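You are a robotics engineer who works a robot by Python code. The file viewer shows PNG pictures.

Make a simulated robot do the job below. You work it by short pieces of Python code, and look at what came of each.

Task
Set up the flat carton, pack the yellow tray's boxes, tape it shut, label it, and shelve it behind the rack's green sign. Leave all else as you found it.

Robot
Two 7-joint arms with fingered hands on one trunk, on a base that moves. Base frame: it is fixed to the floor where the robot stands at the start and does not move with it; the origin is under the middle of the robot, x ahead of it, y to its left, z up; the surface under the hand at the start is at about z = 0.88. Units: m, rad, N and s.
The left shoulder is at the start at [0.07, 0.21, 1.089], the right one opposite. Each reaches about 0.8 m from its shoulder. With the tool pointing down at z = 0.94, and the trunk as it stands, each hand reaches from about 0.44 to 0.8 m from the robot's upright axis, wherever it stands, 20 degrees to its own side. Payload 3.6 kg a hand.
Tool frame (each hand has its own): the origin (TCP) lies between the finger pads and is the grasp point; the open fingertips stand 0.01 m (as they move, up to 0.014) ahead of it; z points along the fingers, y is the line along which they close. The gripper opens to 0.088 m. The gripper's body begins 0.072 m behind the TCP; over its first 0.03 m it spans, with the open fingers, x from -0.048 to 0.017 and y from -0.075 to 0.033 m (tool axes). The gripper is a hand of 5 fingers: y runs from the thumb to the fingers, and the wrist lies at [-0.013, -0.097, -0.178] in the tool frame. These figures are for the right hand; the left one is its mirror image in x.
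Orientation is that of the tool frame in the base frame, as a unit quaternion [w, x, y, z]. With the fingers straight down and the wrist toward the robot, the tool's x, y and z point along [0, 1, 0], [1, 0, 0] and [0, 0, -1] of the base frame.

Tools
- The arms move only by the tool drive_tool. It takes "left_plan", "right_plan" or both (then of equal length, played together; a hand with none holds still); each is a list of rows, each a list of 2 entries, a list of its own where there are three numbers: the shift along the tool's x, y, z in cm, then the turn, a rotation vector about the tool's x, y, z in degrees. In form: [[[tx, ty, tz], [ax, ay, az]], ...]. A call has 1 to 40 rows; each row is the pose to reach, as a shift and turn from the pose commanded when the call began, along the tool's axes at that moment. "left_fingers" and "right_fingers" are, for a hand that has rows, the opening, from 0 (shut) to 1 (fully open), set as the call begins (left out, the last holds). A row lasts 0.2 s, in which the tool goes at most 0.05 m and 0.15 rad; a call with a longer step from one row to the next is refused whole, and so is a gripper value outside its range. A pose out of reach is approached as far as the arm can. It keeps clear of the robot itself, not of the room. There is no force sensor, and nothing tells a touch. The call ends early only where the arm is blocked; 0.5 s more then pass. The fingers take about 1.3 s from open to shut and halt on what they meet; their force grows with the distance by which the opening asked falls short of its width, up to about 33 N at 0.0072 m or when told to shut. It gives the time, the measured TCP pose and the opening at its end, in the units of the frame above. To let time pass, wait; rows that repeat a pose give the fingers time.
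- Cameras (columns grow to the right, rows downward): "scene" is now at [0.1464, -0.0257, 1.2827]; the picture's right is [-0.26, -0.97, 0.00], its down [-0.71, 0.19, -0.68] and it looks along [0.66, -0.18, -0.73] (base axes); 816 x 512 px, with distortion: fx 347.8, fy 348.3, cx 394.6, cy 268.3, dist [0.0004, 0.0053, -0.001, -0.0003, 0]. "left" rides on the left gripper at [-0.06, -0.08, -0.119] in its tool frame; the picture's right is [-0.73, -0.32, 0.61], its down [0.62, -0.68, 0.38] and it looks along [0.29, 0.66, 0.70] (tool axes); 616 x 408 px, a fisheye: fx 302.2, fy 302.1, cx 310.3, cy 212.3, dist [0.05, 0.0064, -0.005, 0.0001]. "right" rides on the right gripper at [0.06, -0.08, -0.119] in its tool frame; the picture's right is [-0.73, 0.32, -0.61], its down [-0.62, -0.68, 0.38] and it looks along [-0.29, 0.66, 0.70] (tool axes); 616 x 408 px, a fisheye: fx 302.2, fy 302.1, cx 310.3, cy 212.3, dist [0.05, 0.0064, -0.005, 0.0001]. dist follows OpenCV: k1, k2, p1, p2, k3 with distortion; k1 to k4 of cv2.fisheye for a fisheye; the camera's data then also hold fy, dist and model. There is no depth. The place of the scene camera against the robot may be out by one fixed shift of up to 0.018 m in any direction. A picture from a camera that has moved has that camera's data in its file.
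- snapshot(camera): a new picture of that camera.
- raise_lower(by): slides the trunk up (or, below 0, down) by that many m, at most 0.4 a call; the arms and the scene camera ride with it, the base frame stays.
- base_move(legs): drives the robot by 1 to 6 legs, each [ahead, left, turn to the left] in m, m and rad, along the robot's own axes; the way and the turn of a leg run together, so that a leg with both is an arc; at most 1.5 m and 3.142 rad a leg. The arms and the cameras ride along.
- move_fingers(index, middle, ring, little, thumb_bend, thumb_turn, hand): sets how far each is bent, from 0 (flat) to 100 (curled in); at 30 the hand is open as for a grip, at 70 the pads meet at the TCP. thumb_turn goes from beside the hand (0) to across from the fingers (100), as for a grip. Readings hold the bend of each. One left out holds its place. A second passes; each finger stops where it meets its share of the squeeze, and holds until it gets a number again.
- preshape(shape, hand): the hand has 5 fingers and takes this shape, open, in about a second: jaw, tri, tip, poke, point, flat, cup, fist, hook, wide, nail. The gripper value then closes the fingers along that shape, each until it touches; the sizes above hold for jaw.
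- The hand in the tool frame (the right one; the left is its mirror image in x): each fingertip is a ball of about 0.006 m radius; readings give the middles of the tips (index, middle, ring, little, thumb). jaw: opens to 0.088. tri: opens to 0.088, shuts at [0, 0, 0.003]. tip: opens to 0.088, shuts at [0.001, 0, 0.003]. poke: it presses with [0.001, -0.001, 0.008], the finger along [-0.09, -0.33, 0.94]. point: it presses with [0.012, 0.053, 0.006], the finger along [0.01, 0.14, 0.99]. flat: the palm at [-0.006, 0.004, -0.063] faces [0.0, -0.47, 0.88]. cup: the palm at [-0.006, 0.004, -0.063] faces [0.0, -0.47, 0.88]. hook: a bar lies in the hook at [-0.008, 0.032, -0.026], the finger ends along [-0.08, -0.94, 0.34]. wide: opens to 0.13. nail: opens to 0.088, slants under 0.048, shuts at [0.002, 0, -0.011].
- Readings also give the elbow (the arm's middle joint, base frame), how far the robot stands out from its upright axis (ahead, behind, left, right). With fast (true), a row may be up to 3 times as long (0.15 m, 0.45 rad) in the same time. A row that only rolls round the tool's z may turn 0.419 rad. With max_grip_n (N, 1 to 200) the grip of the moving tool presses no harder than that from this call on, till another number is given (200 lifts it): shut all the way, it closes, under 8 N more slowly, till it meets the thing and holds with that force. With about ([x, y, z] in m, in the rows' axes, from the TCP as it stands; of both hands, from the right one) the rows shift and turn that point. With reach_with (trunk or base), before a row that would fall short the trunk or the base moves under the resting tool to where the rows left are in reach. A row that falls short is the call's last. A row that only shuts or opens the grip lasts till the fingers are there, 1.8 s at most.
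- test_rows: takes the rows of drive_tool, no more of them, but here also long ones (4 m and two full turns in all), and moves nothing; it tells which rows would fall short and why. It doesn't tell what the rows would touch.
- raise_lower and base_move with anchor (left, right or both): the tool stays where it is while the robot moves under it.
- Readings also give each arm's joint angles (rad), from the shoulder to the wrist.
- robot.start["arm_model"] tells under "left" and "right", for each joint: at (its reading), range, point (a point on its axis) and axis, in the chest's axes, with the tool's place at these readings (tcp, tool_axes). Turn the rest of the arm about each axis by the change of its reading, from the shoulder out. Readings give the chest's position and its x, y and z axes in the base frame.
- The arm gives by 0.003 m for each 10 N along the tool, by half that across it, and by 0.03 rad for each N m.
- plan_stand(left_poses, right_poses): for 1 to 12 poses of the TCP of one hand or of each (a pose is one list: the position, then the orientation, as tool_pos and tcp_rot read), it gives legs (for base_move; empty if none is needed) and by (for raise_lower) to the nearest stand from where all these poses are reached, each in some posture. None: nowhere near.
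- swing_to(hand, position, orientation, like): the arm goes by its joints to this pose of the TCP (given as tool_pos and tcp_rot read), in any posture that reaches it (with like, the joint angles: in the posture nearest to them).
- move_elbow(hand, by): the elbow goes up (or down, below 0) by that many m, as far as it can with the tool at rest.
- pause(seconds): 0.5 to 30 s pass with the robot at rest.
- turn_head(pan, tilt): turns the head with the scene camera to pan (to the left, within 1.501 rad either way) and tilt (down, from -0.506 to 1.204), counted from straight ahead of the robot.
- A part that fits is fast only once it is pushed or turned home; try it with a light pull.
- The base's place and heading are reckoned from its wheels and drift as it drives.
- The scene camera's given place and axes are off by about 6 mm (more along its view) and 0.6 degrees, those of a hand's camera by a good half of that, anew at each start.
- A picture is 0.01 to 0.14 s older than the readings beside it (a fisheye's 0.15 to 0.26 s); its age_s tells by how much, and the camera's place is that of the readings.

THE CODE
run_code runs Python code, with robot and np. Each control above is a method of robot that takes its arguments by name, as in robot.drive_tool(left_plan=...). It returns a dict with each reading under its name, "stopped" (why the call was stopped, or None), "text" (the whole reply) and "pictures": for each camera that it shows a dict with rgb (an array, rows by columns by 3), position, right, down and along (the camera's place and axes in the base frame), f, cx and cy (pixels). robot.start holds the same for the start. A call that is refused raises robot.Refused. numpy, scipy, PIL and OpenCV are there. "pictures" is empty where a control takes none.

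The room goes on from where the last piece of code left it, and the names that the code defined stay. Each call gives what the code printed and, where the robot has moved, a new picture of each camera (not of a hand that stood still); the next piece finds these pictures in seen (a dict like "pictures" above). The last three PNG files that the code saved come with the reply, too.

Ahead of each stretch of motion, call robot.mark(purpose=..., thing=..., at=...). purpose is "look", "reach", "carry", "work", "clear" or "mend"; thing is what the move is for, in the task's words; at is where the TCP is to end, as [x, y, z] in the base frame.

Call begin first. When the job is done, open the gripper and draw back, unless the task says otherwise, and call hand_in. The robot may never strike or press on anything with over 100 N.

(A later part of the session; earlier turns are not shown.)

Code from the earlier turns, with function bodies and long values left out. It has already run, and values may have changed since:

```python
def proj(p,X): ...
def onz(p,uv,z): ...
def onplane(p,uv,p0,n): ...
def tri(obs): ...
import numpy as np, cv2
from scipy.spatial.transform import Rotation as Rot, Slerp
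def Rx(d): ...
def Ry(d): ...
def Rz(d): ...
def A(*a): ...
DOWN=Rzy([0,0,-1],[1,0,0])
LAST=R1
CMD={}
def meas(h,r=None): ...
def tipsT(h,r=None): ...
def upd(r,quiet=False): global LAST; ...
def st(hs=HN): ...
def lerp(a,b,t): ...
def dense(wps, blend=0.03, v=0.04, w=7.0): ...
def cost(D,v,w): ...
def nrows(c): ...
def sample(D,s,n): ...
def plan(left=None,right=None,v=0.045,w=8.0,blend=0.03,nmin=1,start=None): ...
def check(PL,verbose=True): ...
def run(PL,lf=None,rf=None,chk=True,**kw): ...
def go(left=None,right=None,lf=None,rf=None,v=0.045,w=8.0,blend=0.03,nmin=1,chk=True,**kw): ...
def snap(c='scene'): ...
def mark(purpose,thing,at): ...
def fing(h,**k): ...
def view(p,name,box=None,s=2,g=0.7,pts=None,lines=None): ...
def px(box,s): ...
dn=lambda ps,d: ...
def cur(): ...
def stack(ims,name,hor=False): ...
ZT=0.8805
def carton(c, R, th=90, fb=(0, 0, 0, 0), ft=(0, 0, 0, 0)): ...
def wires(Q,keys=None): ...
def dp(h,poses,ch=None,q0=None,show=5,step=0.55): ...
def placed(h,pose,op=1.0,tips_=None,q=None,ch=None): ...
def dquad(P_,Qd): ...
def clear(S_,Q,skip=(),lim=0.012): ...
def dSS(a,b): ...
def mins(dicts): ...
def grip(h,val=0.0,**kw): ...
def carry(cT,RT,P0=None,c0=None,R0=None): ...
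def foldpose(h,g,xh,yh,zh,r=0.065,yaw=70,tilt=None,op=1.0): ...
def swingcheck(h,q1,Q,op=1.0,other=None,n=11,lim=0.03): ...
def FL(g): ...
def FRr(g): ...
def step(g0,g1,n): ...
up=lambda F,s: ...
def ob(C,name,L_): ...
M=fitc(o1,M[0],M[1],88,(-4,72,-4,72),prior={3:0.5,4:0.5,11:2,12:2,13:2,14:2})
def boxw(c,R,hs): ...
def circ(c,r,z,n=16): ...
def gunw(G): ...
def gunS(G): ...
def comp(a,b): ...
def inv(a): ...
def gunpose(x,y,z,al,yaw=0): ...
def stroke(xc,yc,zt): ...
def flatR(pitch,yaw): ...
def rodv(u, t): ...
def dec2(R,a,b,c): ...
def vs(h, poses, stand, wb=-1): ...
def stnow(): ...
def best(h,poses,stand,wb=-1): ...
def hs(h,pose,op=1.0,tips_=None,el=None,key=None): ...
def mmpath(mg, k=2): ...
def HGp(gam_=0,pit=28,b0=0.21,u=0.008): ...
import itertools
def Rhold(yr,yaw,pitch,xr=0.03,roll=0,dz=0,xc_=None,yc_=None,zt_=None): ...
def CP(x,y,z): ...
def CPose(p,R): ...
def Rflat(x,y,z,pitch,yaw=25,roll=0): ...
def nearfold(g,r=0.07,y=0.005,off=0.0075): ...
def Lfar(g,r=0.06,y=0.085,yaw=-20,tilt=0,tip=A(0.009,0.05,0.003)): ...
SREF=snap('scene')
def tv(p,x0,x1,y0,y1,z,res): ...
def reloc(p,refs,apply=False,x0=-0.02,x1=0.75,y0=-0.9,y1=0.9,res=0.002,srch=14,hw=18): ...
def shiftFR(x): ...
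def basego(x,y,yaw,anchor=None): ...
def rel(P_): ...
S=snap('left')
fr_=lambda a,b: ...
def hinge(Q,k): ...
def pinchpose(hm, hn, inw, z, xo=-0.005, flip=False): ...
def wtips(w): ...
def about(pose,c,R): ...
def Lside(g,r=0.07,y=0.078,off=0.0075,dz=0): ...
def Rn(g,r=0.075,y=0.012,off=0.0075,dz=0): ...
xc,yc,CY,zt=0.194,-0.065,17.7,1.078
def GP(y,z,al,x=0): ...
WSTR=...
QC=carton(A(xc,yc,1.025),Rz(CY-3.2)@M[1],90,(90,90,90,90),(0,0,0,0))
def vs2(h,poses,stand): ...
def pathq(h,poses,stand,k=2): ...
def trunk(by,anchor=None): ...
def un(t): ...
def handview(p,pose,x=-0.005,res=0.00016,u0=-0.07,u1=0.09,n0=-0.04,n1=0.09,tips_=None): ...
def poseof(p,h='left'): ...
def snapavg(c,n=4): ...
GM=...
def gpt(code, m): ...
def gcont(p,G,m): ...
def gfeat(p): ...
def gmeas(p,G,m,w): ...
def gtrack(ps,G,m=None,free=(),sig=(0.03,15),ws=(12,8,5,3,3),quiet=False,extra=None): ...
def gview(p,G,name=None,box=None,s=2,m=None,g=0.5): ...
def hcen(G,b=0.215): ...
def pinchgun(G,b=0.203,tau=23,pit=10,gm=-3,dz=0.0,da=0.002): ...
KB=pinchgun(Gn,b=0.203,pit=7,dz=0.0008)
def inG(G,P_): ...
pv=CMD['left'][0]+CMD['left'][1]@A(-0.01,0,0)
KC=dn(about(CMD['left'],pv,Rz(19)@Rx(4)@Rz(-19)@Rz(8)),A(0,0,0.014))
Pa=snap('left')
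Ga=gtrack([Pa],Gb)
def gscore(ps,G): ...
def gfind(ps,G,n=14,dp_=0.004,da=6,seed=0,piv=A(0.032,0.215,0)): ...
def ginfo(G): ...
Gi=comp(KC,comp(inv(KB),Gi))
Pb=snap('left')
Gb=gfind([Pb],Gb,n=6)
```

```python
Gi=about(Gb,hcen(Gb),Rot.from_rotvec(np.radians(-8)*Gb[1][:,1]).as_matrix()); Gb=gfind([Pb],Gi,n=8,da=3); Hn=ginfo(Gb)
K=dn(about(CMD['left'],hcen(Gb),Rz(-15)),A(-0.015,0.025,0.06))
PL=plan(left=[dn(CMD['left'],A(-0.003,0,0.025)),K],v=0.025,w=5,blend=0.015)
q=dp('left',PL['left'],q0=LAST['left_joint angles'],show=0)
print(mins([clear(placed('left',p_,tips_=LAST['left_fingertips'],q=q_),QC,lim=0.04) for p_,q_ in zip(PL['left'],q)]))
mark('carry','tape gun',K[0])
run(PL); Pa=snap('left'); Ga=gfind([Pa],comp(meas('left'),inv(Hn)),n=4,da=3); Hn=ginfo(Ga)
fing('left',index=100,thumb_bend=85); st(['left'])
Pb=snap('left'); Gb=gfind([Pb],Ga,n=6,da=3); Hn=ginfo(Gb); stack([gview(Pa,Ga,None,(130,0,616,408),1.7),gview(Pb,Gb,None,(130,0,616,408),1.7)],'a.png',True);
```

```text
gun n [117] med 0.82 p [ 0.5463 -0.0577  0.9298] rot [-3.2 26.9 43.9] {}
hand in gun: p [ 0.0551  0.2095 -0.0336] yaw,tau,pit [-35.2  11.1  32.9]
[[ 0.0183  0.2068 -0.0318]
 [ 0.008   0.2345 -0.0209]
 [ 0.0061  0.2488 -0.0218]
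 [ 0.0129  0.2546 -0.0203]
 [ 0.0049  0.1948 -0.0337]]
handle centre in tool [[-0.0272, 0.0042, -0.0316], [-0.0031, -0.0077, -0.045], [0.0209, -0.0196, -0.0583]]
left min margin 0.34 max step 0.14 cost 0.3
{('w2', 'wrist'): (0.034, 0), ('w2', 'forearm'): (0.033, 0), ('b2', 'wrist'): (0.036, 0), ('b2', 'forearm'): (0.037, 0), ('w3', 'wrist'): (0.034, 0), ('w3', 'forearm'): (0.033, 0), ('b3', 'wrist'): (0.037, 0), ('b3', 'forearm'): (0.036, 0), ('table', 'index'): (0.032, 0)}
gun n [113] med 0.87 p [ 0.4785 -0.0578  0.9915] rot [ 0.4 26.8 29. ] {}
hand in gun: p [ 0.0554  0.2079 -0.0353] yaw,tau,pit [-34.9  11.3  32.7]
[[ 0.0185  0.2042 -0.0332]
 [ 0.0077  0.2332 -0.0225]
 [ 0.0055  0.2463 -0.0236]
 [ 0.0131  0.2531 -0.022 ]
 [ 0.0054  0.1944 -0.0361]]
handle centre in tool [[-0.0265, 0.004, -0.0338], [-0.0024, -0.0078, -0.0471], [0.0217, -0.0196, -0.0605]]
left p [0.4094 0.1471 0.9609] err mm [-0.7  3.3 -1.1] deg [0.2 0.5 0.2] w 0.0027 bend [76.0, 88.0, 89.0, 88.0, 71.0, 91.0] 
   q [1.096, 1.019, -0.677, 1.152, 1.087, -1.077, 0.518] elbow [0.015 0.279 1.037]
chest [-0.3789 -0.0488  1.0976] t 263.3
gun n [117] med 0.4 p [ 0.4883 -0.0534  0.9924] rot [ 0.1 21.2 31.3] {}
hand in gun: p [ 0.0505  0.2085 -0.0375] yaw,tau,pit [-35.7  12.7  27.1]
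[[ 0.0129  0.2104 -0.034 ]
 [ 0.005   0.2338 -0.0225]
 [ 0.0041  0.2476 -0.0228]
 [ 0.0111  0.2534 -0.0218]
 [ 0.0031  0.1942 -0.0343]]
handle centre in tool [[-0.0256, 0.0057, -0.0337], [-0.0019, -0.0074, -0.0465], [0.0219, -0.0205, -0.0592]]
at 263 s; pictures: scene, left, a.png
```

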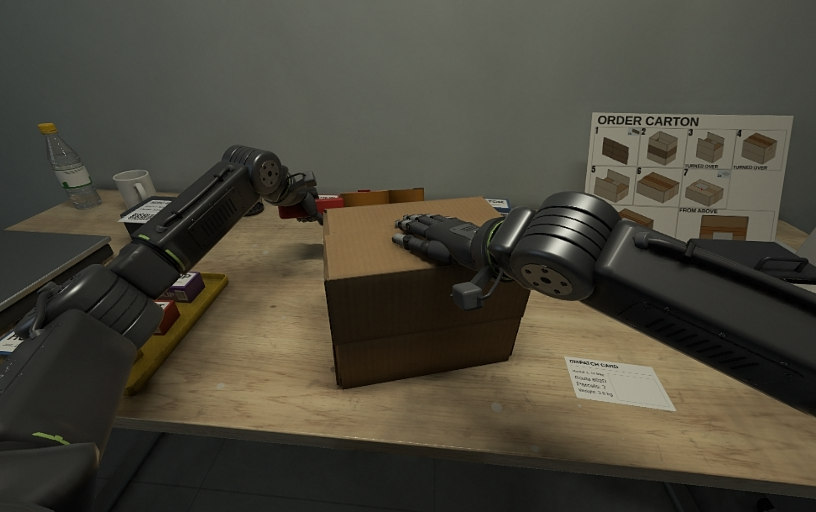

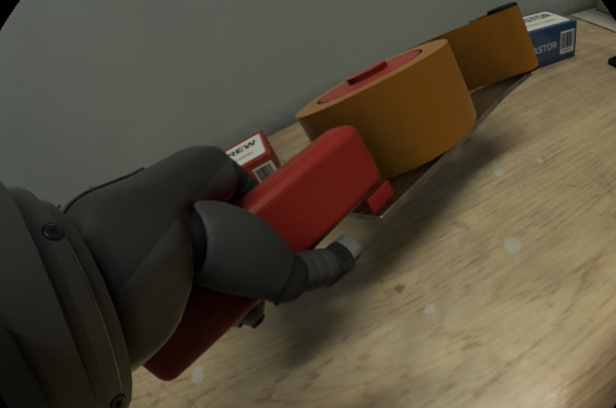

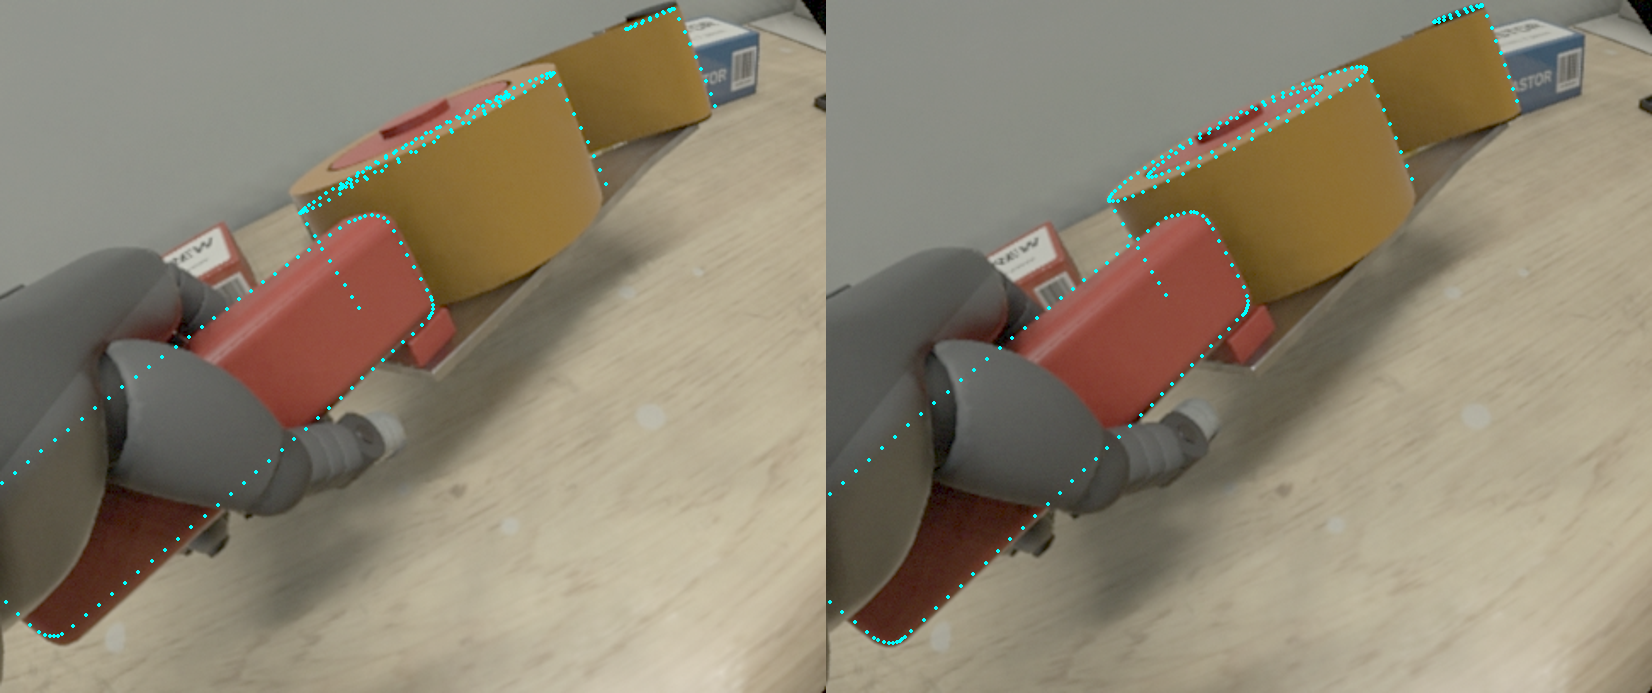

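```python
H=Hn; LT=np.array(LAST['left_fingertips']); zt=1.0735
GS=[GP(*w_) for w_ in WSTR]; PS=[comp(G,H) for G in GS]
RH=[meas('right'),Rflat(-0.05,0.0,0.004,12,17)]
out=[]
for stand in itertools.product([-0.54,-0.5,-0.46,-0.42,-0.38],[-0.2,-0.15,-0.1,-0.05,0],[-23,-15,-7,0,10],[1.1,1.18,1.26,1.34]):
    m=pathq('left',PS,stand)[0]
    if m<0.2: continue
    out.append((round(m,2),round(best('right',RH,stand)[1].min(),2),stand))
out.sort(key=lambda x:-min(x[:2]))
for o in out[:12]: print(str(o).replace('np.float64',''))
print([str(o).replace('np.float64','') for o in out if o[2][2]==-23 and o[2][1]==-0.05][:8])
stand=out[0][2]; m,q,mg,el,w=pathq('left',PS,stand); print(np.round(np.c_[q,el,w,mg],2))
qr,mr,er,wr=best('right',RH,stand); SR=hs('right',RH[0],1.0,LAST['right_fingertips'],er[0])
print([dSS(hs('left',PS[k],1.0,LT,el[k]),SR) for k in (0,1,3,5,7)])
```

```text
((0.57), (0.52), (-0.46, -0.1, -15, 1.26))
((0.51), (0.54), (-0.42, -0.15, -7, 1.18))
((0.5), (0.6), (-0.42, -0.1, -7, 1.34))
((0.49), (0.57), (-0.42, -0.15, -7, 1.26))
((0.49), (0.59), (-0.42, -0.1, -15, 1.18))
((0.48), (0.59), (-0.46, -0.15, -7, 1.26))
((0.47), (0.5), (-0.42, -0.1, -7, 1.26))
((0.5), (0.46), (-0.46, -0.05, -23, 1.18))
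((0.46), (0.6), (-0.46, -0.05, -15, 1.34))
((0.46), (0.47), (-0.42, -0.15, -15, 1.18))
((0.46), (0.46), (-0.42, -0.15, -15, 1.26))
((0.44), (0.47), (-0.46, -0.1, -15, 1.34))
['((0.5), (0.46), (-0.46, -0.05, -23, 1.18))', '((0.47), (0.43), (-0.46, -0.05, -23, 1.26))', '((0.46), (0.38), (-0.46, -0.05, -23, 1.34))', '((0.37), (0.55), (-0.42, -0.05, -23, 1.18))', '((0.36), (0.55), (-0.42, -0.05, -23, 1.1))', '((0.33), (0.54), (-0.38, -0.05, -23, 1.1))', '((0.31), (0.54), (-0.42, -0.05, -23, 1.26))', '((0.31), (0.5), (-0.42, -0.05, -23, 1.34))']
[[ 1.81  0.23 -1.71  0.91  1.53 -0.73 -1.33 -0.04  0.05  1.33  0.15 -0.17  1.36  0.63]
 [ 1.82  0.3  -1.72  1.01  1.5  -0.73 -1.28 -0.04  0.07  1.33  0.15 -0.15  1.36  0.69]
 [ 1.86  0.31 -1.72  1.01  1.55 -0.74 -1.3  -0.04  0.07  1.34  0.15 -0.15  1.38  0.67]
 [ 1.9   0.31 -1.72  1.    1.59 -0.76 -1.32 -0.05  0.08  1.35  0.14 -0.14  1.4   0.66]
 [ 1.92  0.36 -1.72  1.06  1.59 -0.73 -1.29 -0.05  0.09  1.36  0.14 -0.13  1.41  0.62]
 [ 1.85  0.44 -1.57  1.16  1.45 -0.78 -1.25 -0.05  0.12  1.34  0.13 -0.11  1.41  0.63]
 [ 1.74  0.66 -1.39  1.42  1.31 -0.78 -1.17 -0.05  0.18  1.31  0.11 -0.05  1.4   0.64]
 [ 1.54  0.83 -1.15  1.61  1.24 -0.78 -1.18 -0.07  0.23  1.27  0.09  0.01  1.38  0.63]
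 [ 1.23  0.97 -0.8   1.77  1.26 -0.76 -1.25 -0.1   0.27  1.22  0.07  0.08  1.36  0.65]
 [ 0.86  1.02 -0.38  1.86  1.35 -0.76 -1.4  -0.13  0.29  1.17  0.05  0.14  1.33  0.66]
 [ 0.47  1.    0.06  1.9   1.54 -0.75 -1.61 -0.18  0.31  1.13  0.03  0.2   1.3   0.61]
 [ 0.18  0.93  0.4   1.89  1.81 -0.77 -1.87 -0.22  0.32  1.09  0.01  0.27  1.27  0.63]
 [-0.06  0.96  0.61  1.82  2.15 -0.76 -2.14 -0.26  0.33  1.1  -0.01  0.33  1.24  0.66]
 [-0.14  0.97  0.64  1.8   2.25 -0.76 -2.23 -0.27  0.34  1.1  -0.01  0.34  1.23  0.62]
 [-0.11  0.88  0.63  1.79  2.19 -0.81 -2.25 -0.27  0.32  1.08 -0.01  0.34  1.21  0.6 ]
 [-0.17  0.89  0.6   1.77  2.29 -0.78 -2.38 -0.28  0.33  1.08 -0.01  0.34  1.18  0.58]
 [-0.1   1.05  0.51  1.85  2.02 -0.74 -2.1  -0.26  0.35  1.12  0.    0.3   1.24  0.66]
 [ 0.19  1.14  0.27  1.89  1.7  -0.84 -1.81 -0.22  0.35  1.15  0.02  0.25  1.29  0.58]]
[(0.121, 'camera', 'wrist'), (0.121, 'camera', 'wrist'), (0.153, 'camera', 'wrist'), (0.163, 'camera', 'wrist'), (0.174, 'palm', 'wrist')]
at 263 s; pictures: none, as the robot has not moved
```

```python
mark('carry','tape gun',CMD['left'][0]+A(-0.07,0.07,0.16))
trunk(0.17,'right'); basego(-0.45,-0.09,-15,'right'); upd(robot.turn_head(pan=0.3,tilt=0.55)); st(); print(rel(tipsT('right')))
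C={c:snap(c) for c in('scene','left','right')}
x=reloc(C['scene'],[SREF,S]); 
Gb=gfind([C['left']],comp(meas('left'),inv(Hn)),n=2,da=2); Hn=ginfo(Gb)
QC=carton(A(xc,yc,zt-0.0515),Rz(CY-3.2)@M[1],90,(90,90,90,90),(0,0,0,0))
view(C['scene'],'a.png',(200,80,600,400),3.4,0.55,lines=wires(QC,['b0','b2','w0','t0']));
```

```text
right moved [ 0.4 -0.1 -0.3]
stand [ -0.453  -0.09  -14.996   1.27 ]
left p [0.3008 0.2132 1.132 ] err mm [ 0.2 -0.2  0. ] deg [0. 0. 0.] w 0.0027 bend [76.0, 88.0, 89.0, 88.0, 71.0, 91.0] 
   q [1.087, 1.021, -0.67, 1.162, 1.082, -1.07, 0.524] elbow [-0.109  0.291  1.208]
right p [ 0.1475 -0.0815  1.0314] err mm [1.5 3.2 5.3] deg [ 1.3 -1.6  0.2] w 0.0001 bend [0.0, 0.0, 0.0, 0.0, 32.0, 1.0] 
   q [1.246, 0.166, -1.485, 1.403, 0.702, -0.578, 0.641] elbow [-0.168 -0.406  1.174]
chest [-0.4523 -0.0905  1.2701] t 271.0
[[ 0.0095  0.029   0.01  ]
 [ 0.0242  0.0137  0.0086]
 [ 0.0235 -0.0065  0.0091]
 [ 0.0094 -0.0306  0.0119]
 [-0.0341  0.0389  0.0128]]
reloc n 218 inl 107 d mm [2.1 1.1] deg -0.07 rms 0.98 span [ 0.01 -0.59] [0.69 0.5 ]
gun n [132] med 0.33 p [0.4098 0.0276 1.1623] rot [-1.3 20.8 39.6] {}
hand in gun: p [ 0.0475  0.2088 -0.0373] yaw,tau,pit [-35.9  12.7  27.1]
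[[ 0.0099  0.2108 -0.0339]
 [ 0.0021  0.2342 -0.0223]
 [ 0.0013  0.248  -0.0226]
 [ 0.0083  0.2538 -0.0216]
 [ 0.      0.1947 -0.0342]]
handle centre in tool [[-0.0242, 0.0082, -0.0327], [-0.0005, -0.005, -0.0454], [0.0232, -0.0183, -0.0582]]
at 271 s; pictures: scene, right, left, a.png
```

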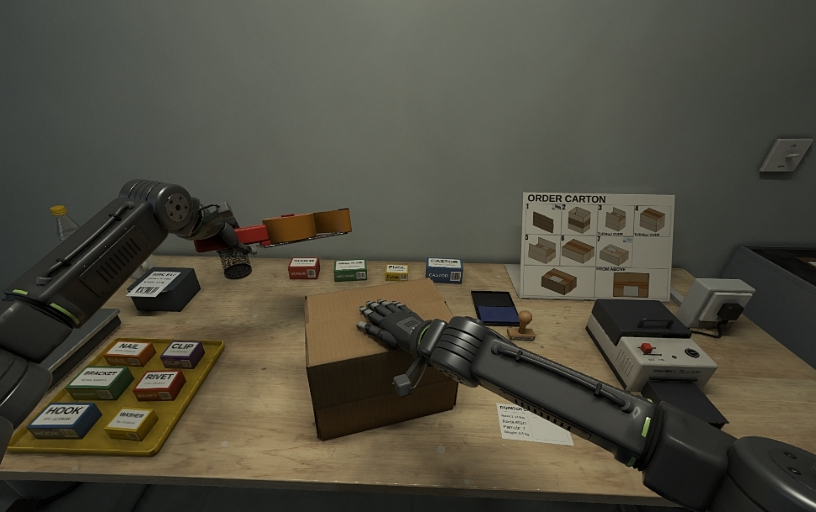

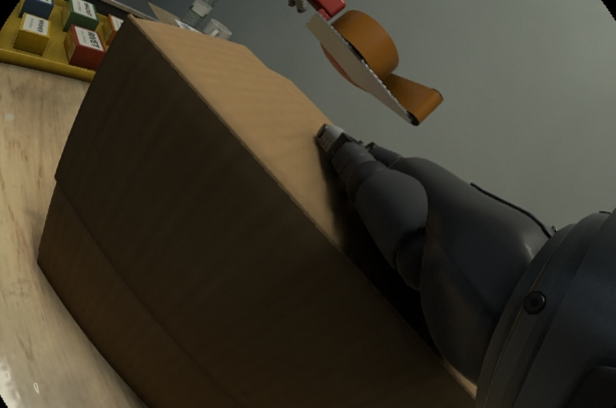

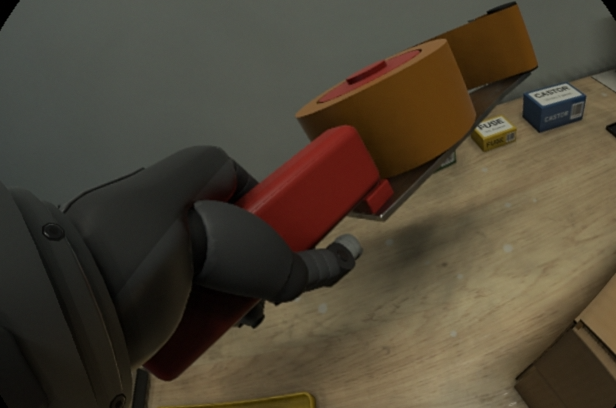

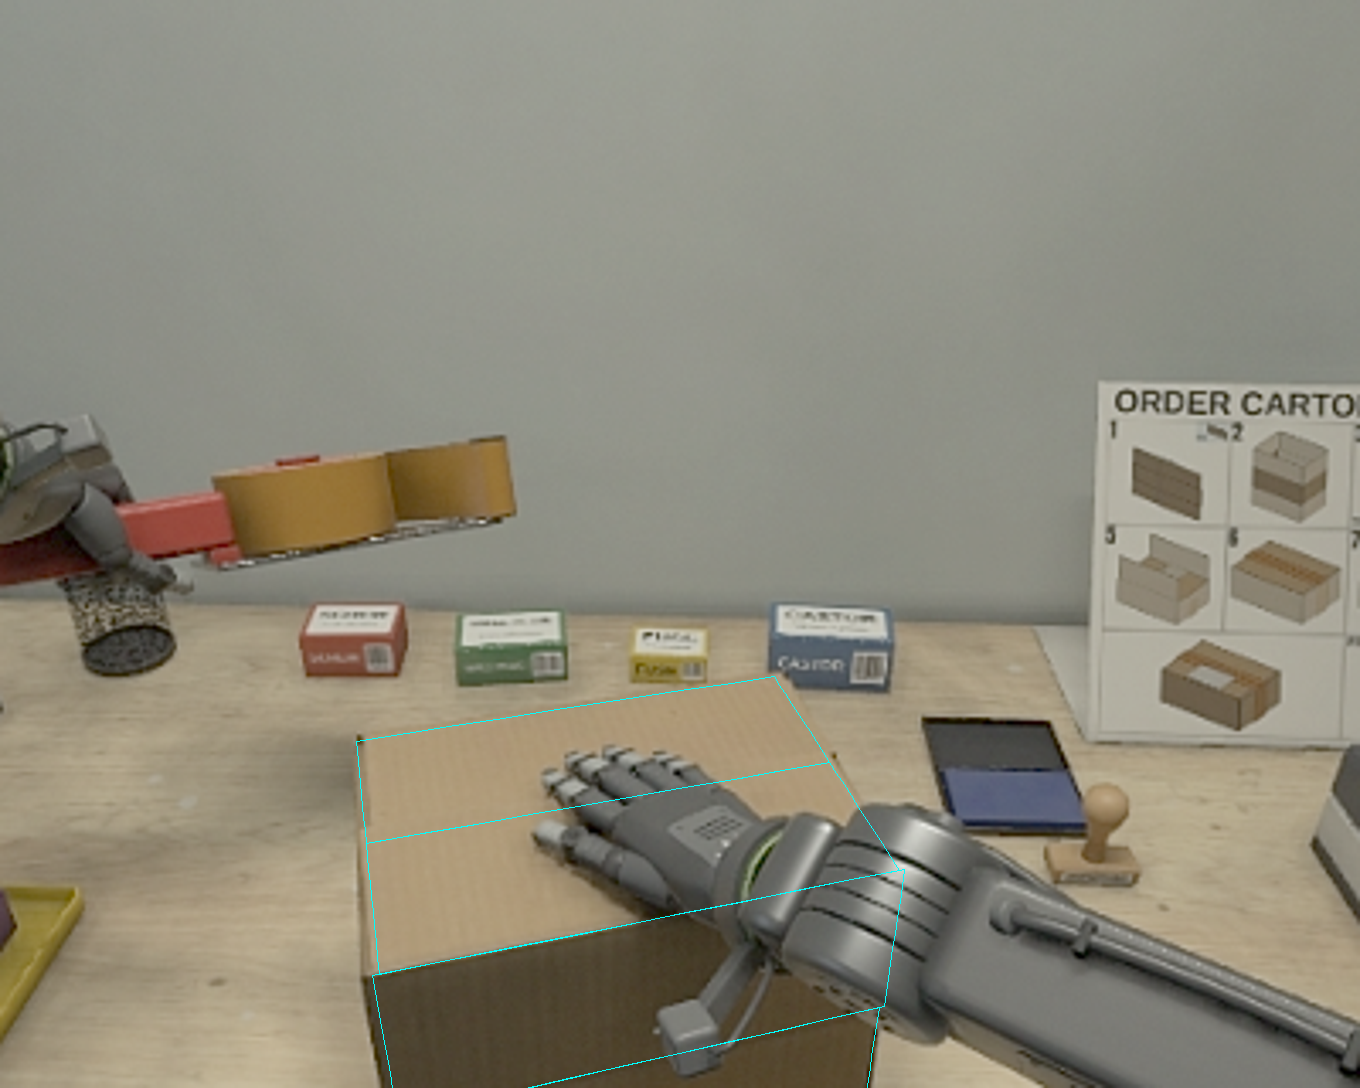

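```python
def gunS(G):
    S_=[[0,0,z,0.0115,9] for z in(-0.015,0,0.015)]+[[0.0587+0.036*np.cos(t),0.1047+0.036*np.sin(t),z,0.017,9] for t in np.linspace(0,6.28,12)[:-1] for z in(-0.011,0.011)]+[[0.032,b,0,0.016,9] for b in np.linspace(0.175,0.28,6)]
    S_=np.array(S_,float); S_[:,:3]=S_[:,:3]@G[1].T+G[0]; return S_
def gplan(Gs_,**k):
    # plan in the gun's frame, then hand poses; rows limited by the hand's own step
    D=[comp(G,H) for G in dense([comp(CMD['left'],inv(H))]+list(Gs_),k.get('blend',0.02),k.get('v',0.045),k.get('w',8.0))]
    Dg=[comp(P_,inv(H)) for P_ in D]; v,w=k.get('v',0.045),k.get('w',8.0)
    s=np.r_[0,np.cumsum(np.maximum(np.diff(cost(D,0.045,w)),np.diff(cost(Dg,v,w))))]
    return {'left':sample(D,s,max(k.get('nmin',1),nrows(s[-1])))}
def gcheck(PL,Q=None,lim=0.02,show=3):
    q=dp('left',PL['left'],q0=LAST['left_joint angles'],show=show); SR=placed('right',meas('right'),tips_=LAST['right_fingertips'],q=np.array(LAST['right_joint angles']))
    SS=[np.vstack([placed('left',p_,tips_=LAST['left_fingertips'],q=q_),gunS(comp(p_,inv(H)))]) for p_,q_ in zip(PL['left'],q)]
    print(len(SS),'rows',mins([clear(s_,Q or QC,lim=lim) for s_ in SS]),min(dSS(s_,SR) for s_ in SS))
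H=Hn; Gpre=GP(-0.175,0.005,88); Gnow=comp(CMD['left'],inv(H))
PL=gplan([(CP(0.12,-0.08,0.085),lerp(Gnow,Gpre,0.6)[1]),Gpre],blend=0.06,v=0.06)
gcheck(PL); print(check(PL))
```

```text
left too far at [8, 9, 10, 11, 12, 13]
Traceback (most recent call last):
  File "code142", line 16, in <module>
    gcheck(PL); print(check(PL))
    ~~~~~~^^^^
  File "code142", line 12, in gcheck
    SS=[np.vstack([placed('left',p_,tips_=LAST['left_fingertips'],q=q_),gunS(comp(p_,inv(H)))]) for p_,q_ in zip(PL['left'],q)]
                                                                                                             ~~~^^^^^^^^^^^^^^
TypeError: 'NoneType' object is not iterable
at 271 s; pictures: none, as the robot has not moved
```

```python
PL=gplan([(CP(0.05,0.02,0.1),lerp(Gnow,Gpre,0.55)[1]),(CP(0.005,-0.13,0.075),lerp(Gnow,Gpre,0.93)[1]),Gpre],blend=0.06,v=0.06)
gcheck(PL,lim=0.04,show=4); print(check(PL))
```

```text
left min margin 0.26 max step 0.15 cost 1.0
   0 [ 1.1   1.01 -0.66  1.15  1.07 -1.07  0.44] 0.35 [-0.1   0.29  1.21]
   7 [ 1.43  0.98 -0.84  1.16  1.23 -1.09 -0.45] 0.33 [-0.09  0.28  1.26]
   13 [ 1.68  0.63 -1.03  1.09  1.22 -1.14 -0.97] 0.28 [-0.04  0.18  1.31]
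   20 [ 1.68  0.08 -1.15  0.74  1.14 -1.   -1.47] 0.41 [-0.04  0.02  1.31]
21 rows {('b0', 'gun'): (0.031, 19), ('w1', 'gun'): (0.029, 19), ('b1', 'gun'): (0.029, 19), ('b2', 'gun'): (0.031, 19)} (0.061, 'gun', 'little')
21 rows: every row is in reach
True
at 271 s; pictures: scene
```

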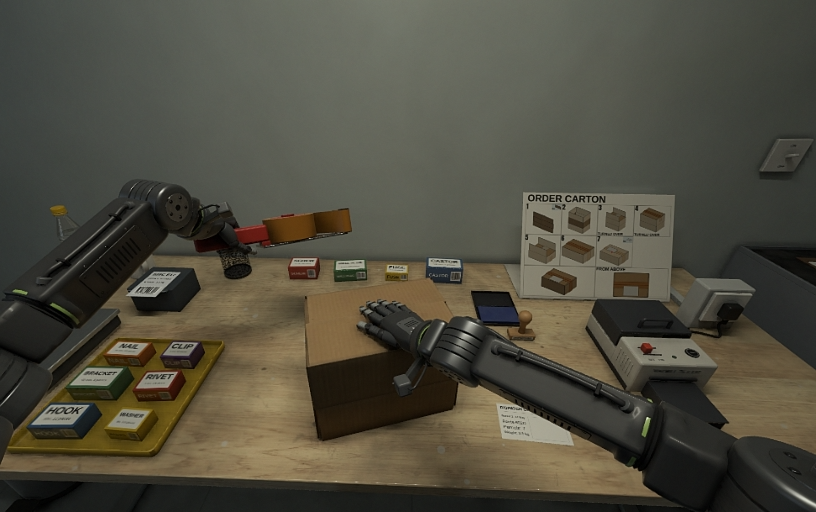

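```python
mark('carry','tape gun',PL['left'][-1][0])
run(PL,chk=False); st()
C={c:snap(c) for c in('scene','left','right')}
Gb=gfind([C['left']],comp(meas('left'),inv(Hn)),n=2,da=2); Hn=ginfo(Gb)
def grel(G): 
    R=Rz(-CY)@G[1]; e=Rot.from_matrix(R@Ry(90)).as_euler('XYZ',degrees=True); print('roller rel',rel(G[0]),'alpha',round(e[0],1),'axis',np.round(R[:,2],3))
grel(Gb); Gsn=gtrack([C['scene']],Gb,sig=(0.004,1.0),ws=(5,3,3)); grel(Gsn)
stack([gview(C['left'],Gb,None,(200,0,616,408),2),gview(C['scene'],Gb,None,(300,60,572,332),3)],'a.png',True);
```

```text
left p [ 0.2969 -0.2574  1.2889] err mm [1.9 1.3 0. ] deg [-0.5 -0.3 -0. ] w 0.0089 bend [80.0, 90.0, 90.0, 89.0, 76.0, 88.0] 
   q [1.644, 0.101, -1.061, 0.798, 1.059, -1.04, -1.459] elbow [-0.039  0.019  1.305]
right p [ 0.1463 -0.0816  1.0301] err mm [0.4 3.1 4. ] deg [ 1.2 -1.5  0.3] w 0.0001 bend [0.0, 0.0, 0.0, 0.0, 70.0, 0.0] 
   q [1.248, 0.164, -1.485, 1.403, 0.7, -0.583, 0.641] elbow [-0.165 -0.412  1.172]
chest [-0.451  -0.0946  1.2674] t 276.3
gun n [110] med 1.48 p [ 0.2293 -0.2283  1.0776] rot [ 75.9 -49.5 -51.2] {}
hand in gun: p [ 0.0581  0.2129 -0.037 ] yaw,tau,pit [-35.1   5.9  31. ]
[[ 0.0119  0.2169 -0.0296]
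 [ 0.0063  0.2389 -0.0201]
 [ 0.0064  0.2517 -0.0202]
 [ 0.0128  0.2575 -0.0185]
 [ 0.0098  0.1933 -0.0321]]
handle centre in tool [[-0.0293, 0.0055, -0.0365], [-0.0049, -0.008, -0.0476], [0.0195, -0.0215, -0.0587]]
roller rel [-0.016  -0.1663  0.0041] alpha 89.1 axis [-0.991 -0.121  0.058]
gun n [176] med 0.73 p [ 0.2361 -0.2296  1.0765] rot [ 77.6 -49.4 -52.3] {}
roller rel [-0.01   -0.1696  0.003 ] alpha 90.7 axis [-0.993 -0.115  0.038]
at 276 s; pictures: scene, left, a.png
```

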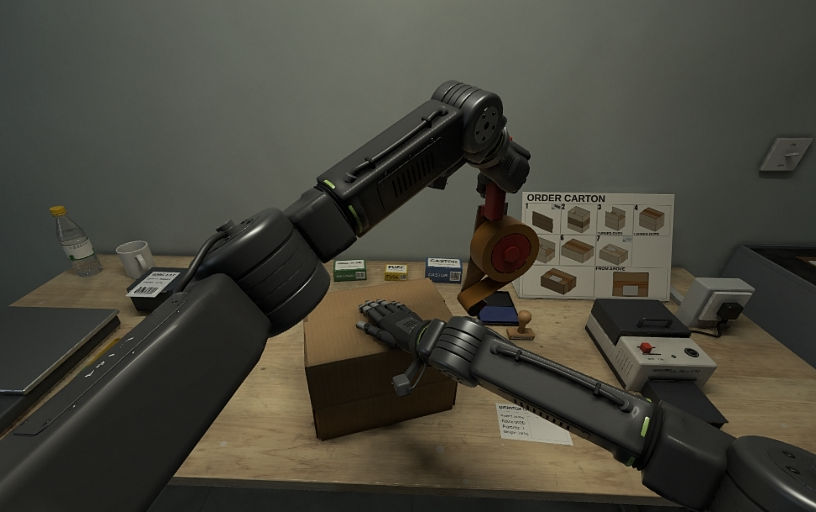

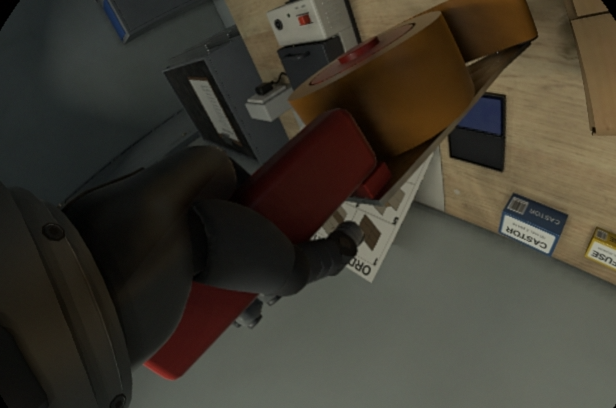

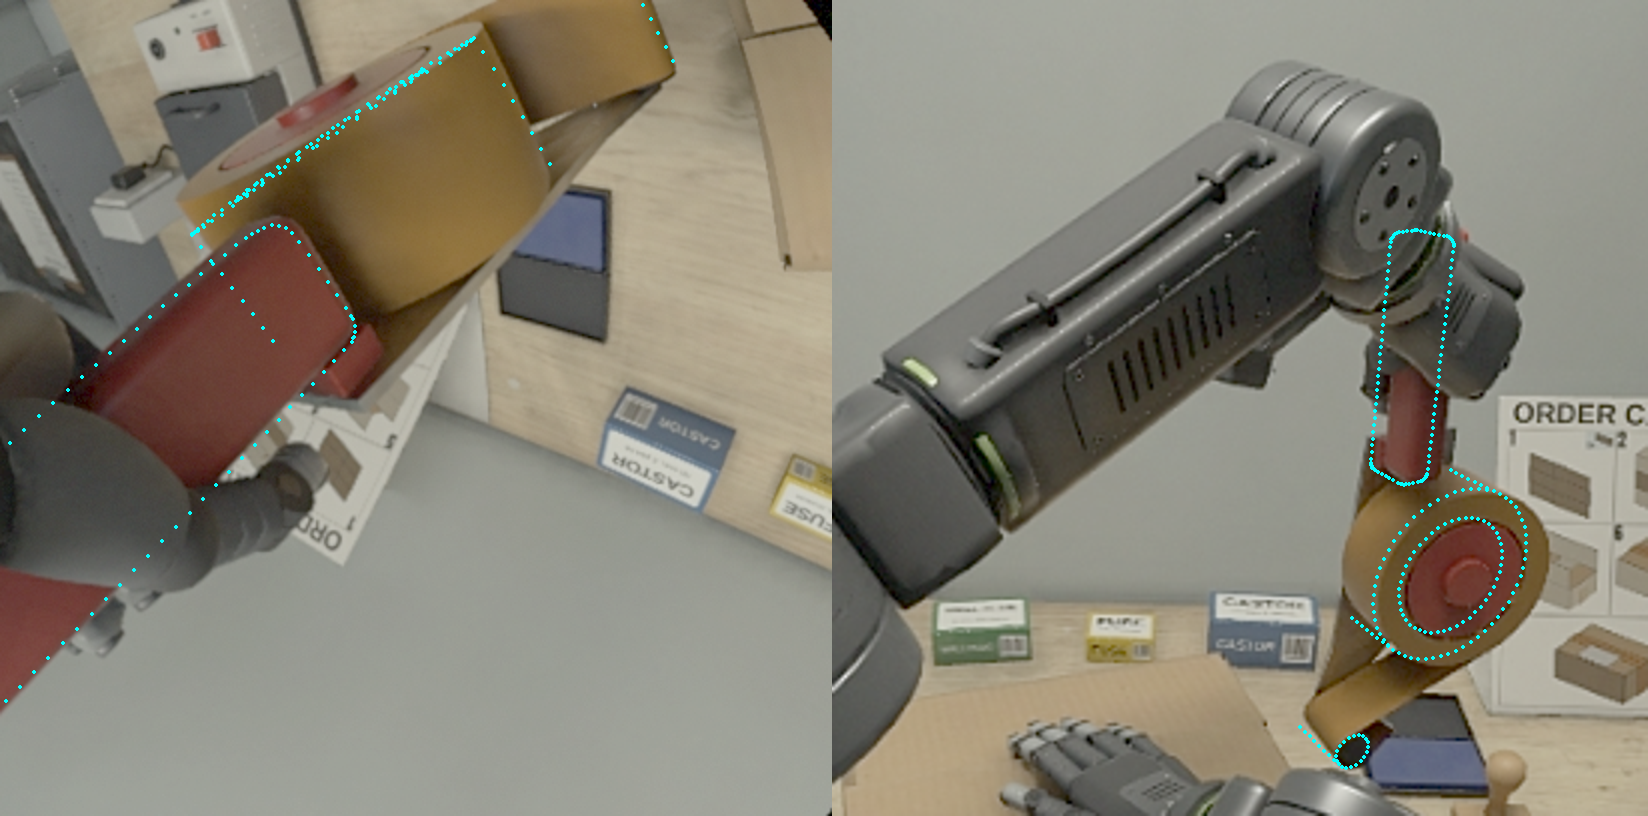

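```python
Gi=comp(meas('left'),inv(H)); Gi=about(Gi,hcen(Gi,0.25),Rot.from_rotvec(np.radians(-6)*Gi[1][:,0]).as_matrix()); grel(Gi)
Gs1=gfind([C['scene']],Gi,n=8,da=3); grel(Gs1)
Gj=gfind([C['scene'],C['left']],Gs1,n=6,da=2); grel(Gj); ginfo(Gj)
Gl=gtrack([C['left']],Gj,ws=(4,3,3)); grel(Gl); ginfo(Gl)
stack([gview(C['left'],Gj,None,(200,0,616,408),2),gview(C['scene'],Gj,None,(400,130,604,334),4)],'a.png',True);
```

```text
roller rel [-0.0234 -0.1765  0.0058] alpha 87.4 axis [-0.995  0.005  0.102]
gun n [190] med 0.35 p [ 0.223  -0.2315  1.0811] rot [ 72.2 -54.1 -58.2] {}
roller rel [-0.023  -0.1675  0.0076] alpha 89.6 axis [-0.996  0.016  0.083]
gun n [187, 70] med 0.39 p [ 0.2309 -0.2339  1.0759] rot [ 71.9 -52.9 -58.5] {}
roller rel [-0.0162 -0.1722  0.0024] alpha 90.1 axis [-0.995  0.008  0.099]
hand in gun: p [ 0.0417  0.2176 -0.0348] yaw,tau,pit [-32.6   8.1  23.5]
[[-0.0035  0.2209 -0.0255]
 [-0.0084  0.2423 -0.0143]
 [-0.0086  0.2551 -0.0139]
 [-0.0021  0.261  -0.0128]
 [-0.0054  0.1973 -0.0286]]
handle centre in tool [[-0.0248, 0.0136, -0.0285], [0.0002, 0.0002, -0.0382], [0.0252, -0.0132, -0.0479]]
gun n [74] med 0.45 p [ 0.233  -0.2395  1.072 ] rot [ 73.6 -50.8 -53.1] {}
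roller rel [-0.0159 -0.1781 -0.0015] alpha 88.5 axis [-0.994 -0.079  0.081]
hand in gun: p [ 0.0464  0.2193 -0.0346] yaw,tau,pit [-35.1   6.2  28.3]
[[ 0.0005  0.2232 -0.0265]
 [-0.0045  0.245  -0.0163]
 [-0.0043  0.2578 -0.0161]
 [ 0.0022  0.2635 -0.0145]
 [-0.0018  0.1997 -0.0295]]
handle centre in tool [[-0.0278, 0.0143, -0.0284], [-0.0034, 0.0003, -0.0389], [0.021, -0.0136, -0.0494]]
at 276 s; pictures: a.png
```

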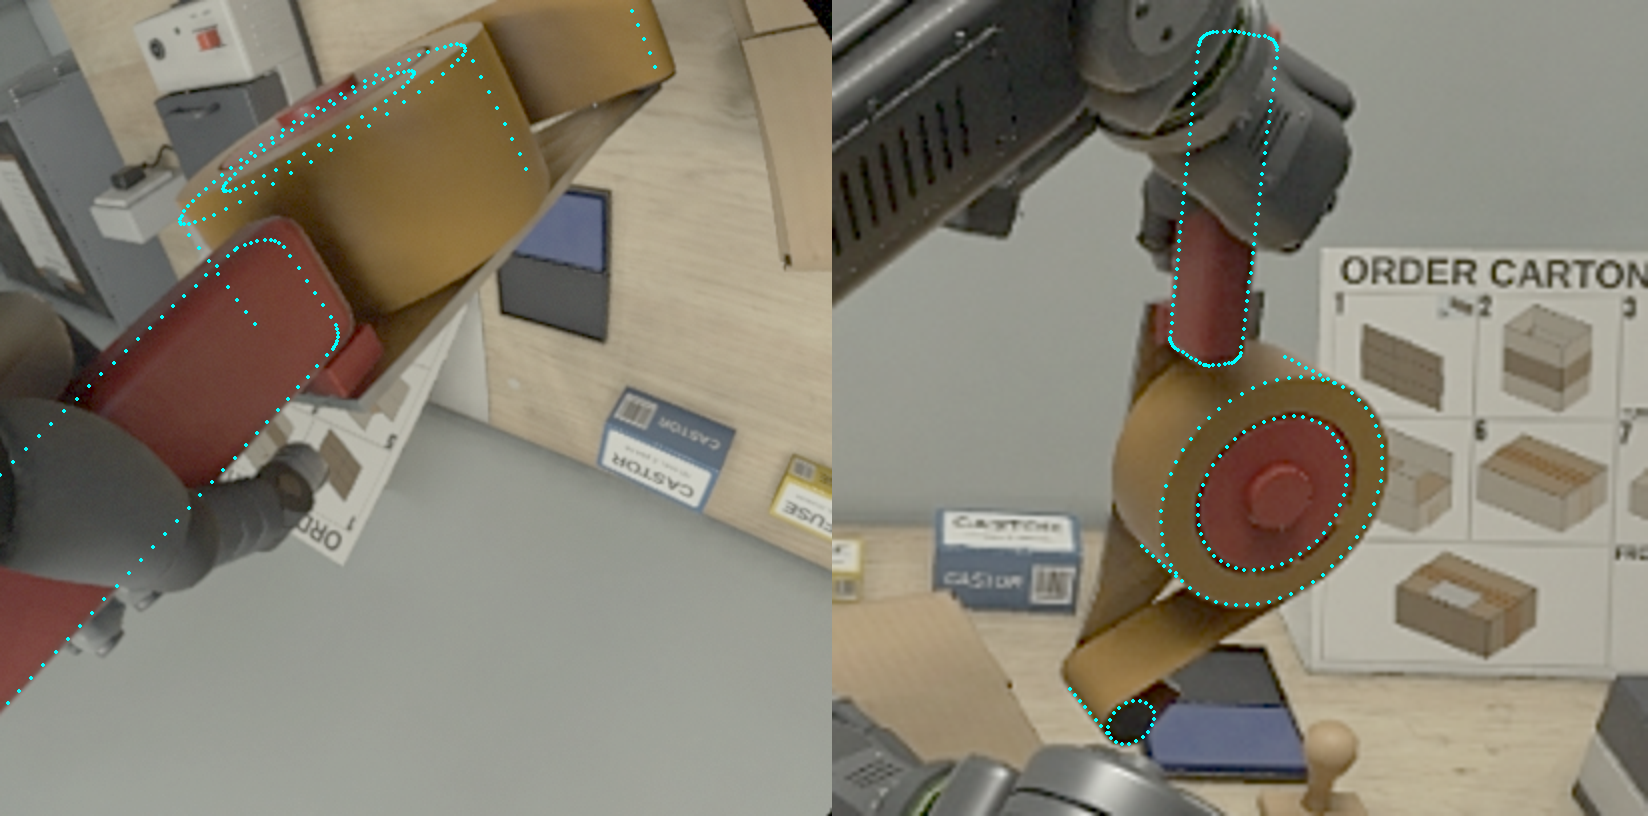

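```python
Pl=snapavg('left',3)
Gl=gfind([Pl],Gi,n=40,da=3,dp_=0.003,piv=A(0.032,0.25,0)); grel(Gl); ginfo(Gl)
stack([gview(Pl,Gl,None,(130,0,616,408),2),gview(C['scene'],Gl,None,(400,130,604,334),4)],'a.png',True);
```

```text
gun n [104] med 0.24 p [ 0.2251 -0.2263  1.0788] rot [ 71.4 -54.8 -58.6] {}
roller rel [-0.0194 -0.1631  0.0053] alpha 89.1 axis [-0.996  0.031  0.088]
hand in gun: p [ 0.0529  0.2138 -0.0419] yaw,tau,pit [-33.3   9.3  22.7]
[[ 0.0079  0.2174 -0.0323]
 [ 0.0036  0.239  -0.0213]
 [ 0.0036  0.2518 -0.021 ]
 [ 0.0102  0.2576 -0.0201]
 [ 0.0057  0.1938 -0.0351]]
handle centre in tool [[-0.0296, 0.0052, -0.0385], [-0.0048, -0.0084, -0.0486], [0.0199, -0.022, -0.0587]]
at 276 s; pictures: a.png
```

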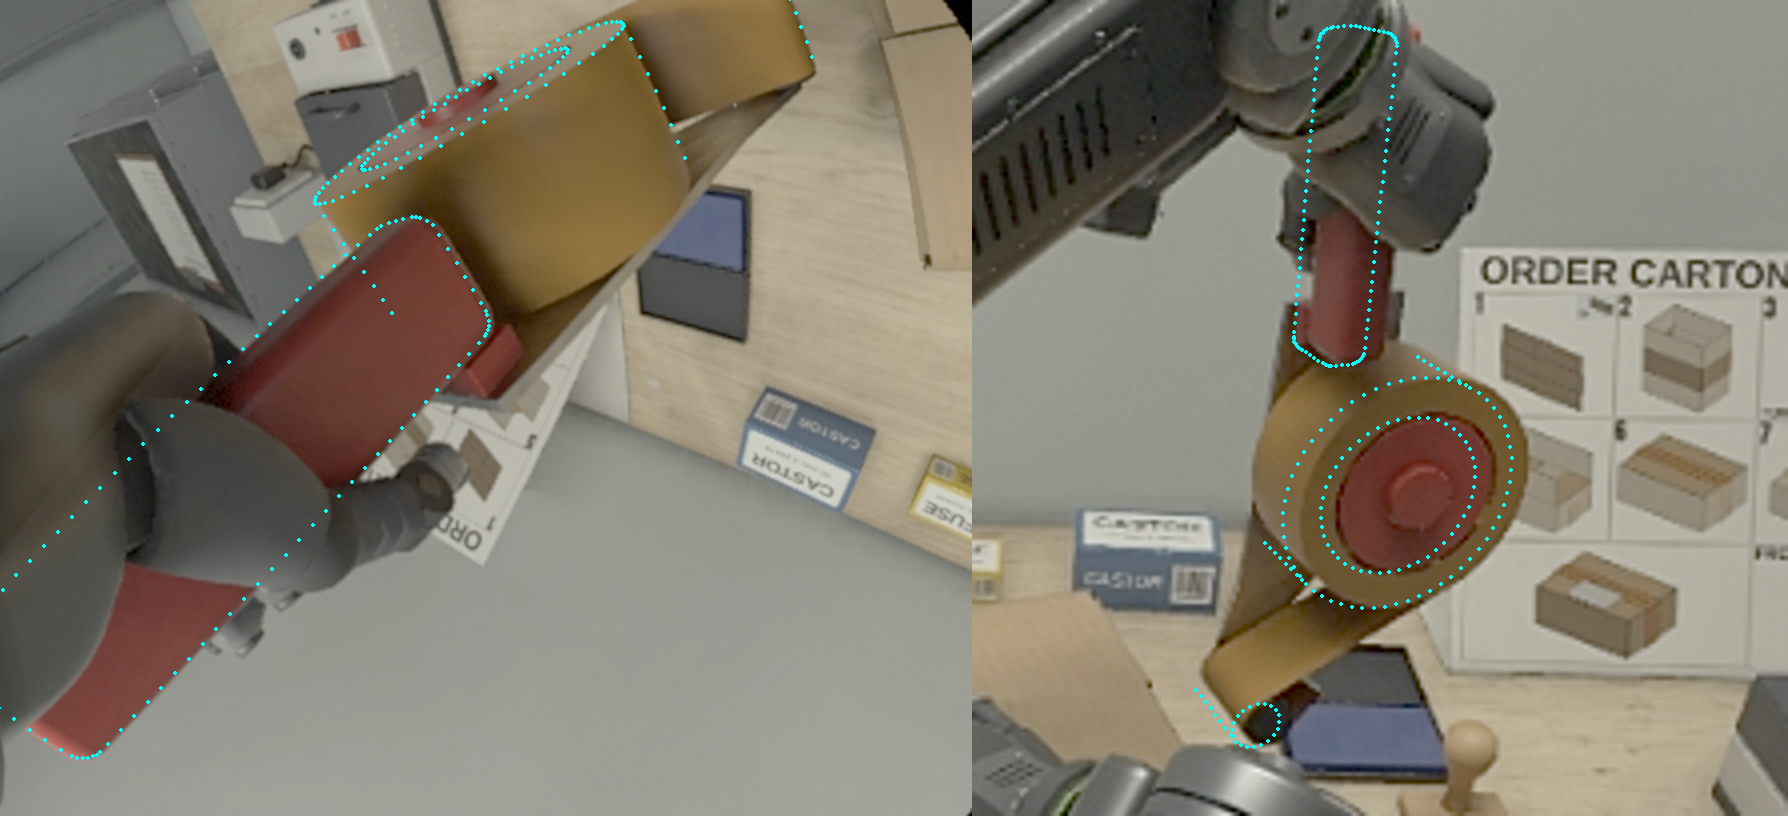

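```python
H=Hn=comp(inv(Gl),meas('left'))
stack([view(Pl,None,(536,0,616,160),6,0.5),view(C['scene'],None,(400,260,496,356),10,0.5)],'a.png',True);
```

```text
at 276 s; pictures: a.png
```

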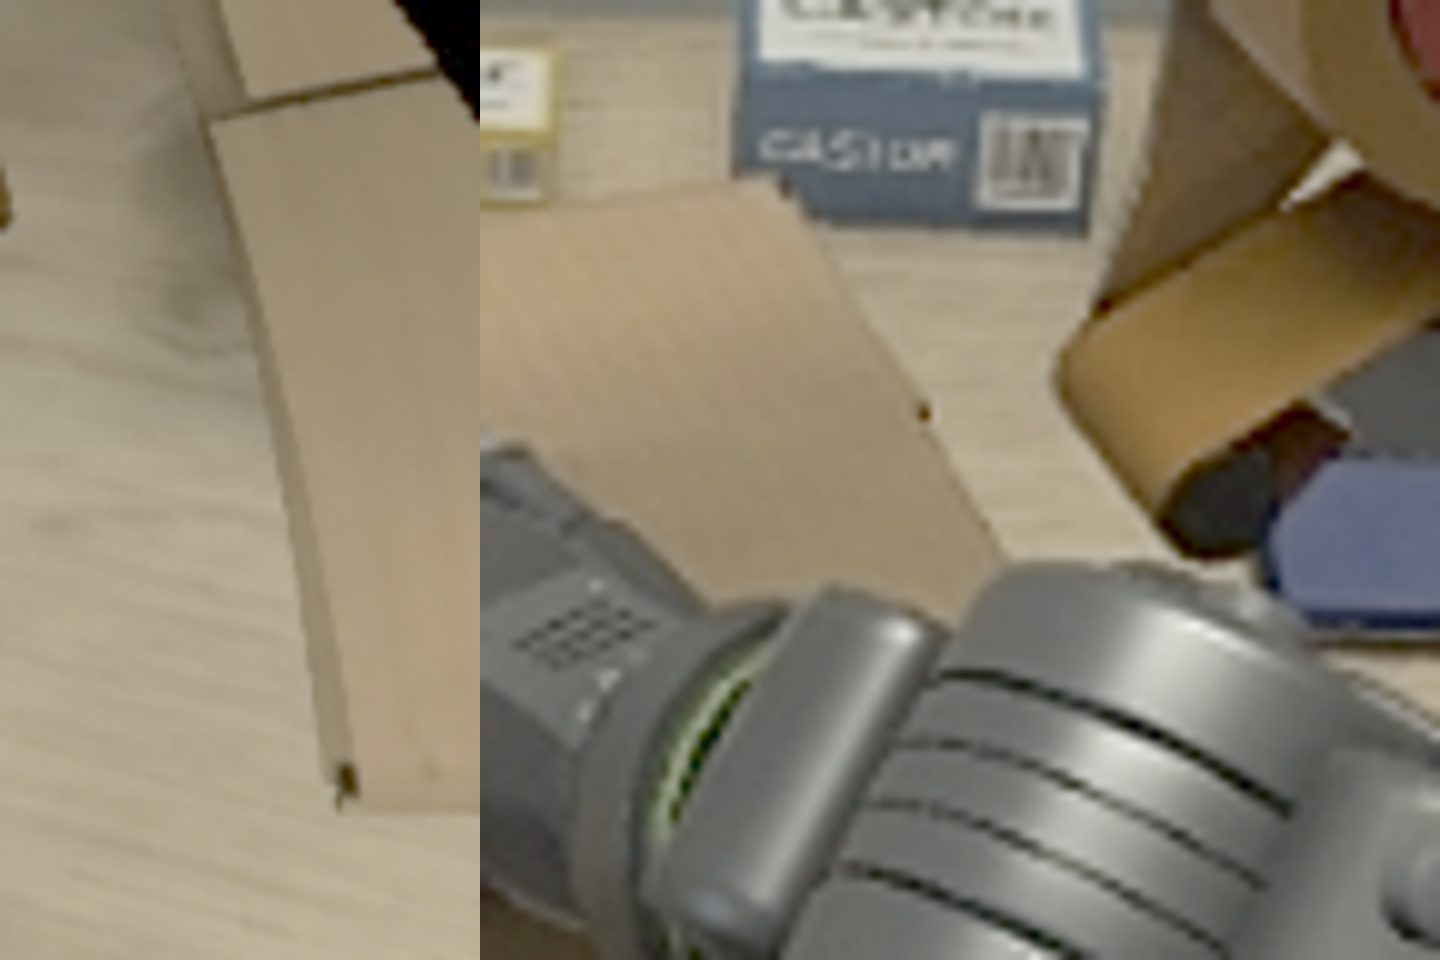

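```python
fa=px((536,0),6); fb=px((400-48,260),10); s5=C['scene']
for nm,u in [('far tip',(212,123)),('near tip',(246,97)),('seam',(435,73)),('wall near',(172,20)),('wall far',(328,785)),('far hinge',(358,808))]:
    print(nm,[rel(onz(Pl,fa(*u),zt+d)[0]).tolist() for d in (-0.004,0,0.004)])
for nm,u in [('far tip',(924,410)),('far hinge',(775,180))]: print('scene',nm,rel(onz(s5,fb(*u),zt+0.002)[0]))
print(tri([(s5,fb(924,410)),(Pl,fa(212,123))]),rel(tri([(s5,fb(924,410)),(Pl,fa(212,123))])[0]))
print('roller end, scene',rel(onplane(s5,fb(1222,500),Gl[0]+Gl[1][:,2]*0.025,Gl[1][:,2])),'left',rel(Gl[0]+Gl[1][:,2]*0.025))
```

```text
far tip [[0.0015, -0.126, -0.004], [0.0009, -0.1252, 0.0], [0.0002, -0.1245, 0.004]]
near tip [[-0.0006, -0.121, -0.004], [-0.0012, -0.1203, 0.0], [-0.0018, -0.1197, 0.004]]
seam [[0.001, -0.0983, -0.004], [0.0003, -0.098, 0.0], [-0.0003, -0.0977, 0.004]]
wall near [[-0.0111, -0.1267, -0.004], [-0.0115, -0.1259, 0.0], [-0.012, -0.1252, 0.004]]
wall far [[0.0883, -0.1302, -0.004], [0.0863, -0.1294, 0.0], [0.0842, -0.1286, 0.004]]
far hinge [[0.0918, -0.1264, -0.004], [0.0897, -0.1257, 0.0], [0.0876, -0.1249, 0.004]]
scene far tip [ 0.0043 -0.1313  0.002 ]
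scene far hinge [ 0.0874 -0.132   0.002 ]
(array([ 0.2314, -0.1855,  1.0802]), [0.0023, 0.0023]) [-0.001  -0.1262  0.0067]
roller end, scene [[-0.0443 -0.1685  0.0095]] left [-0.0443 -0.1623  0.0075]
at 276 s; pictures: none, as the robot has not moved
```

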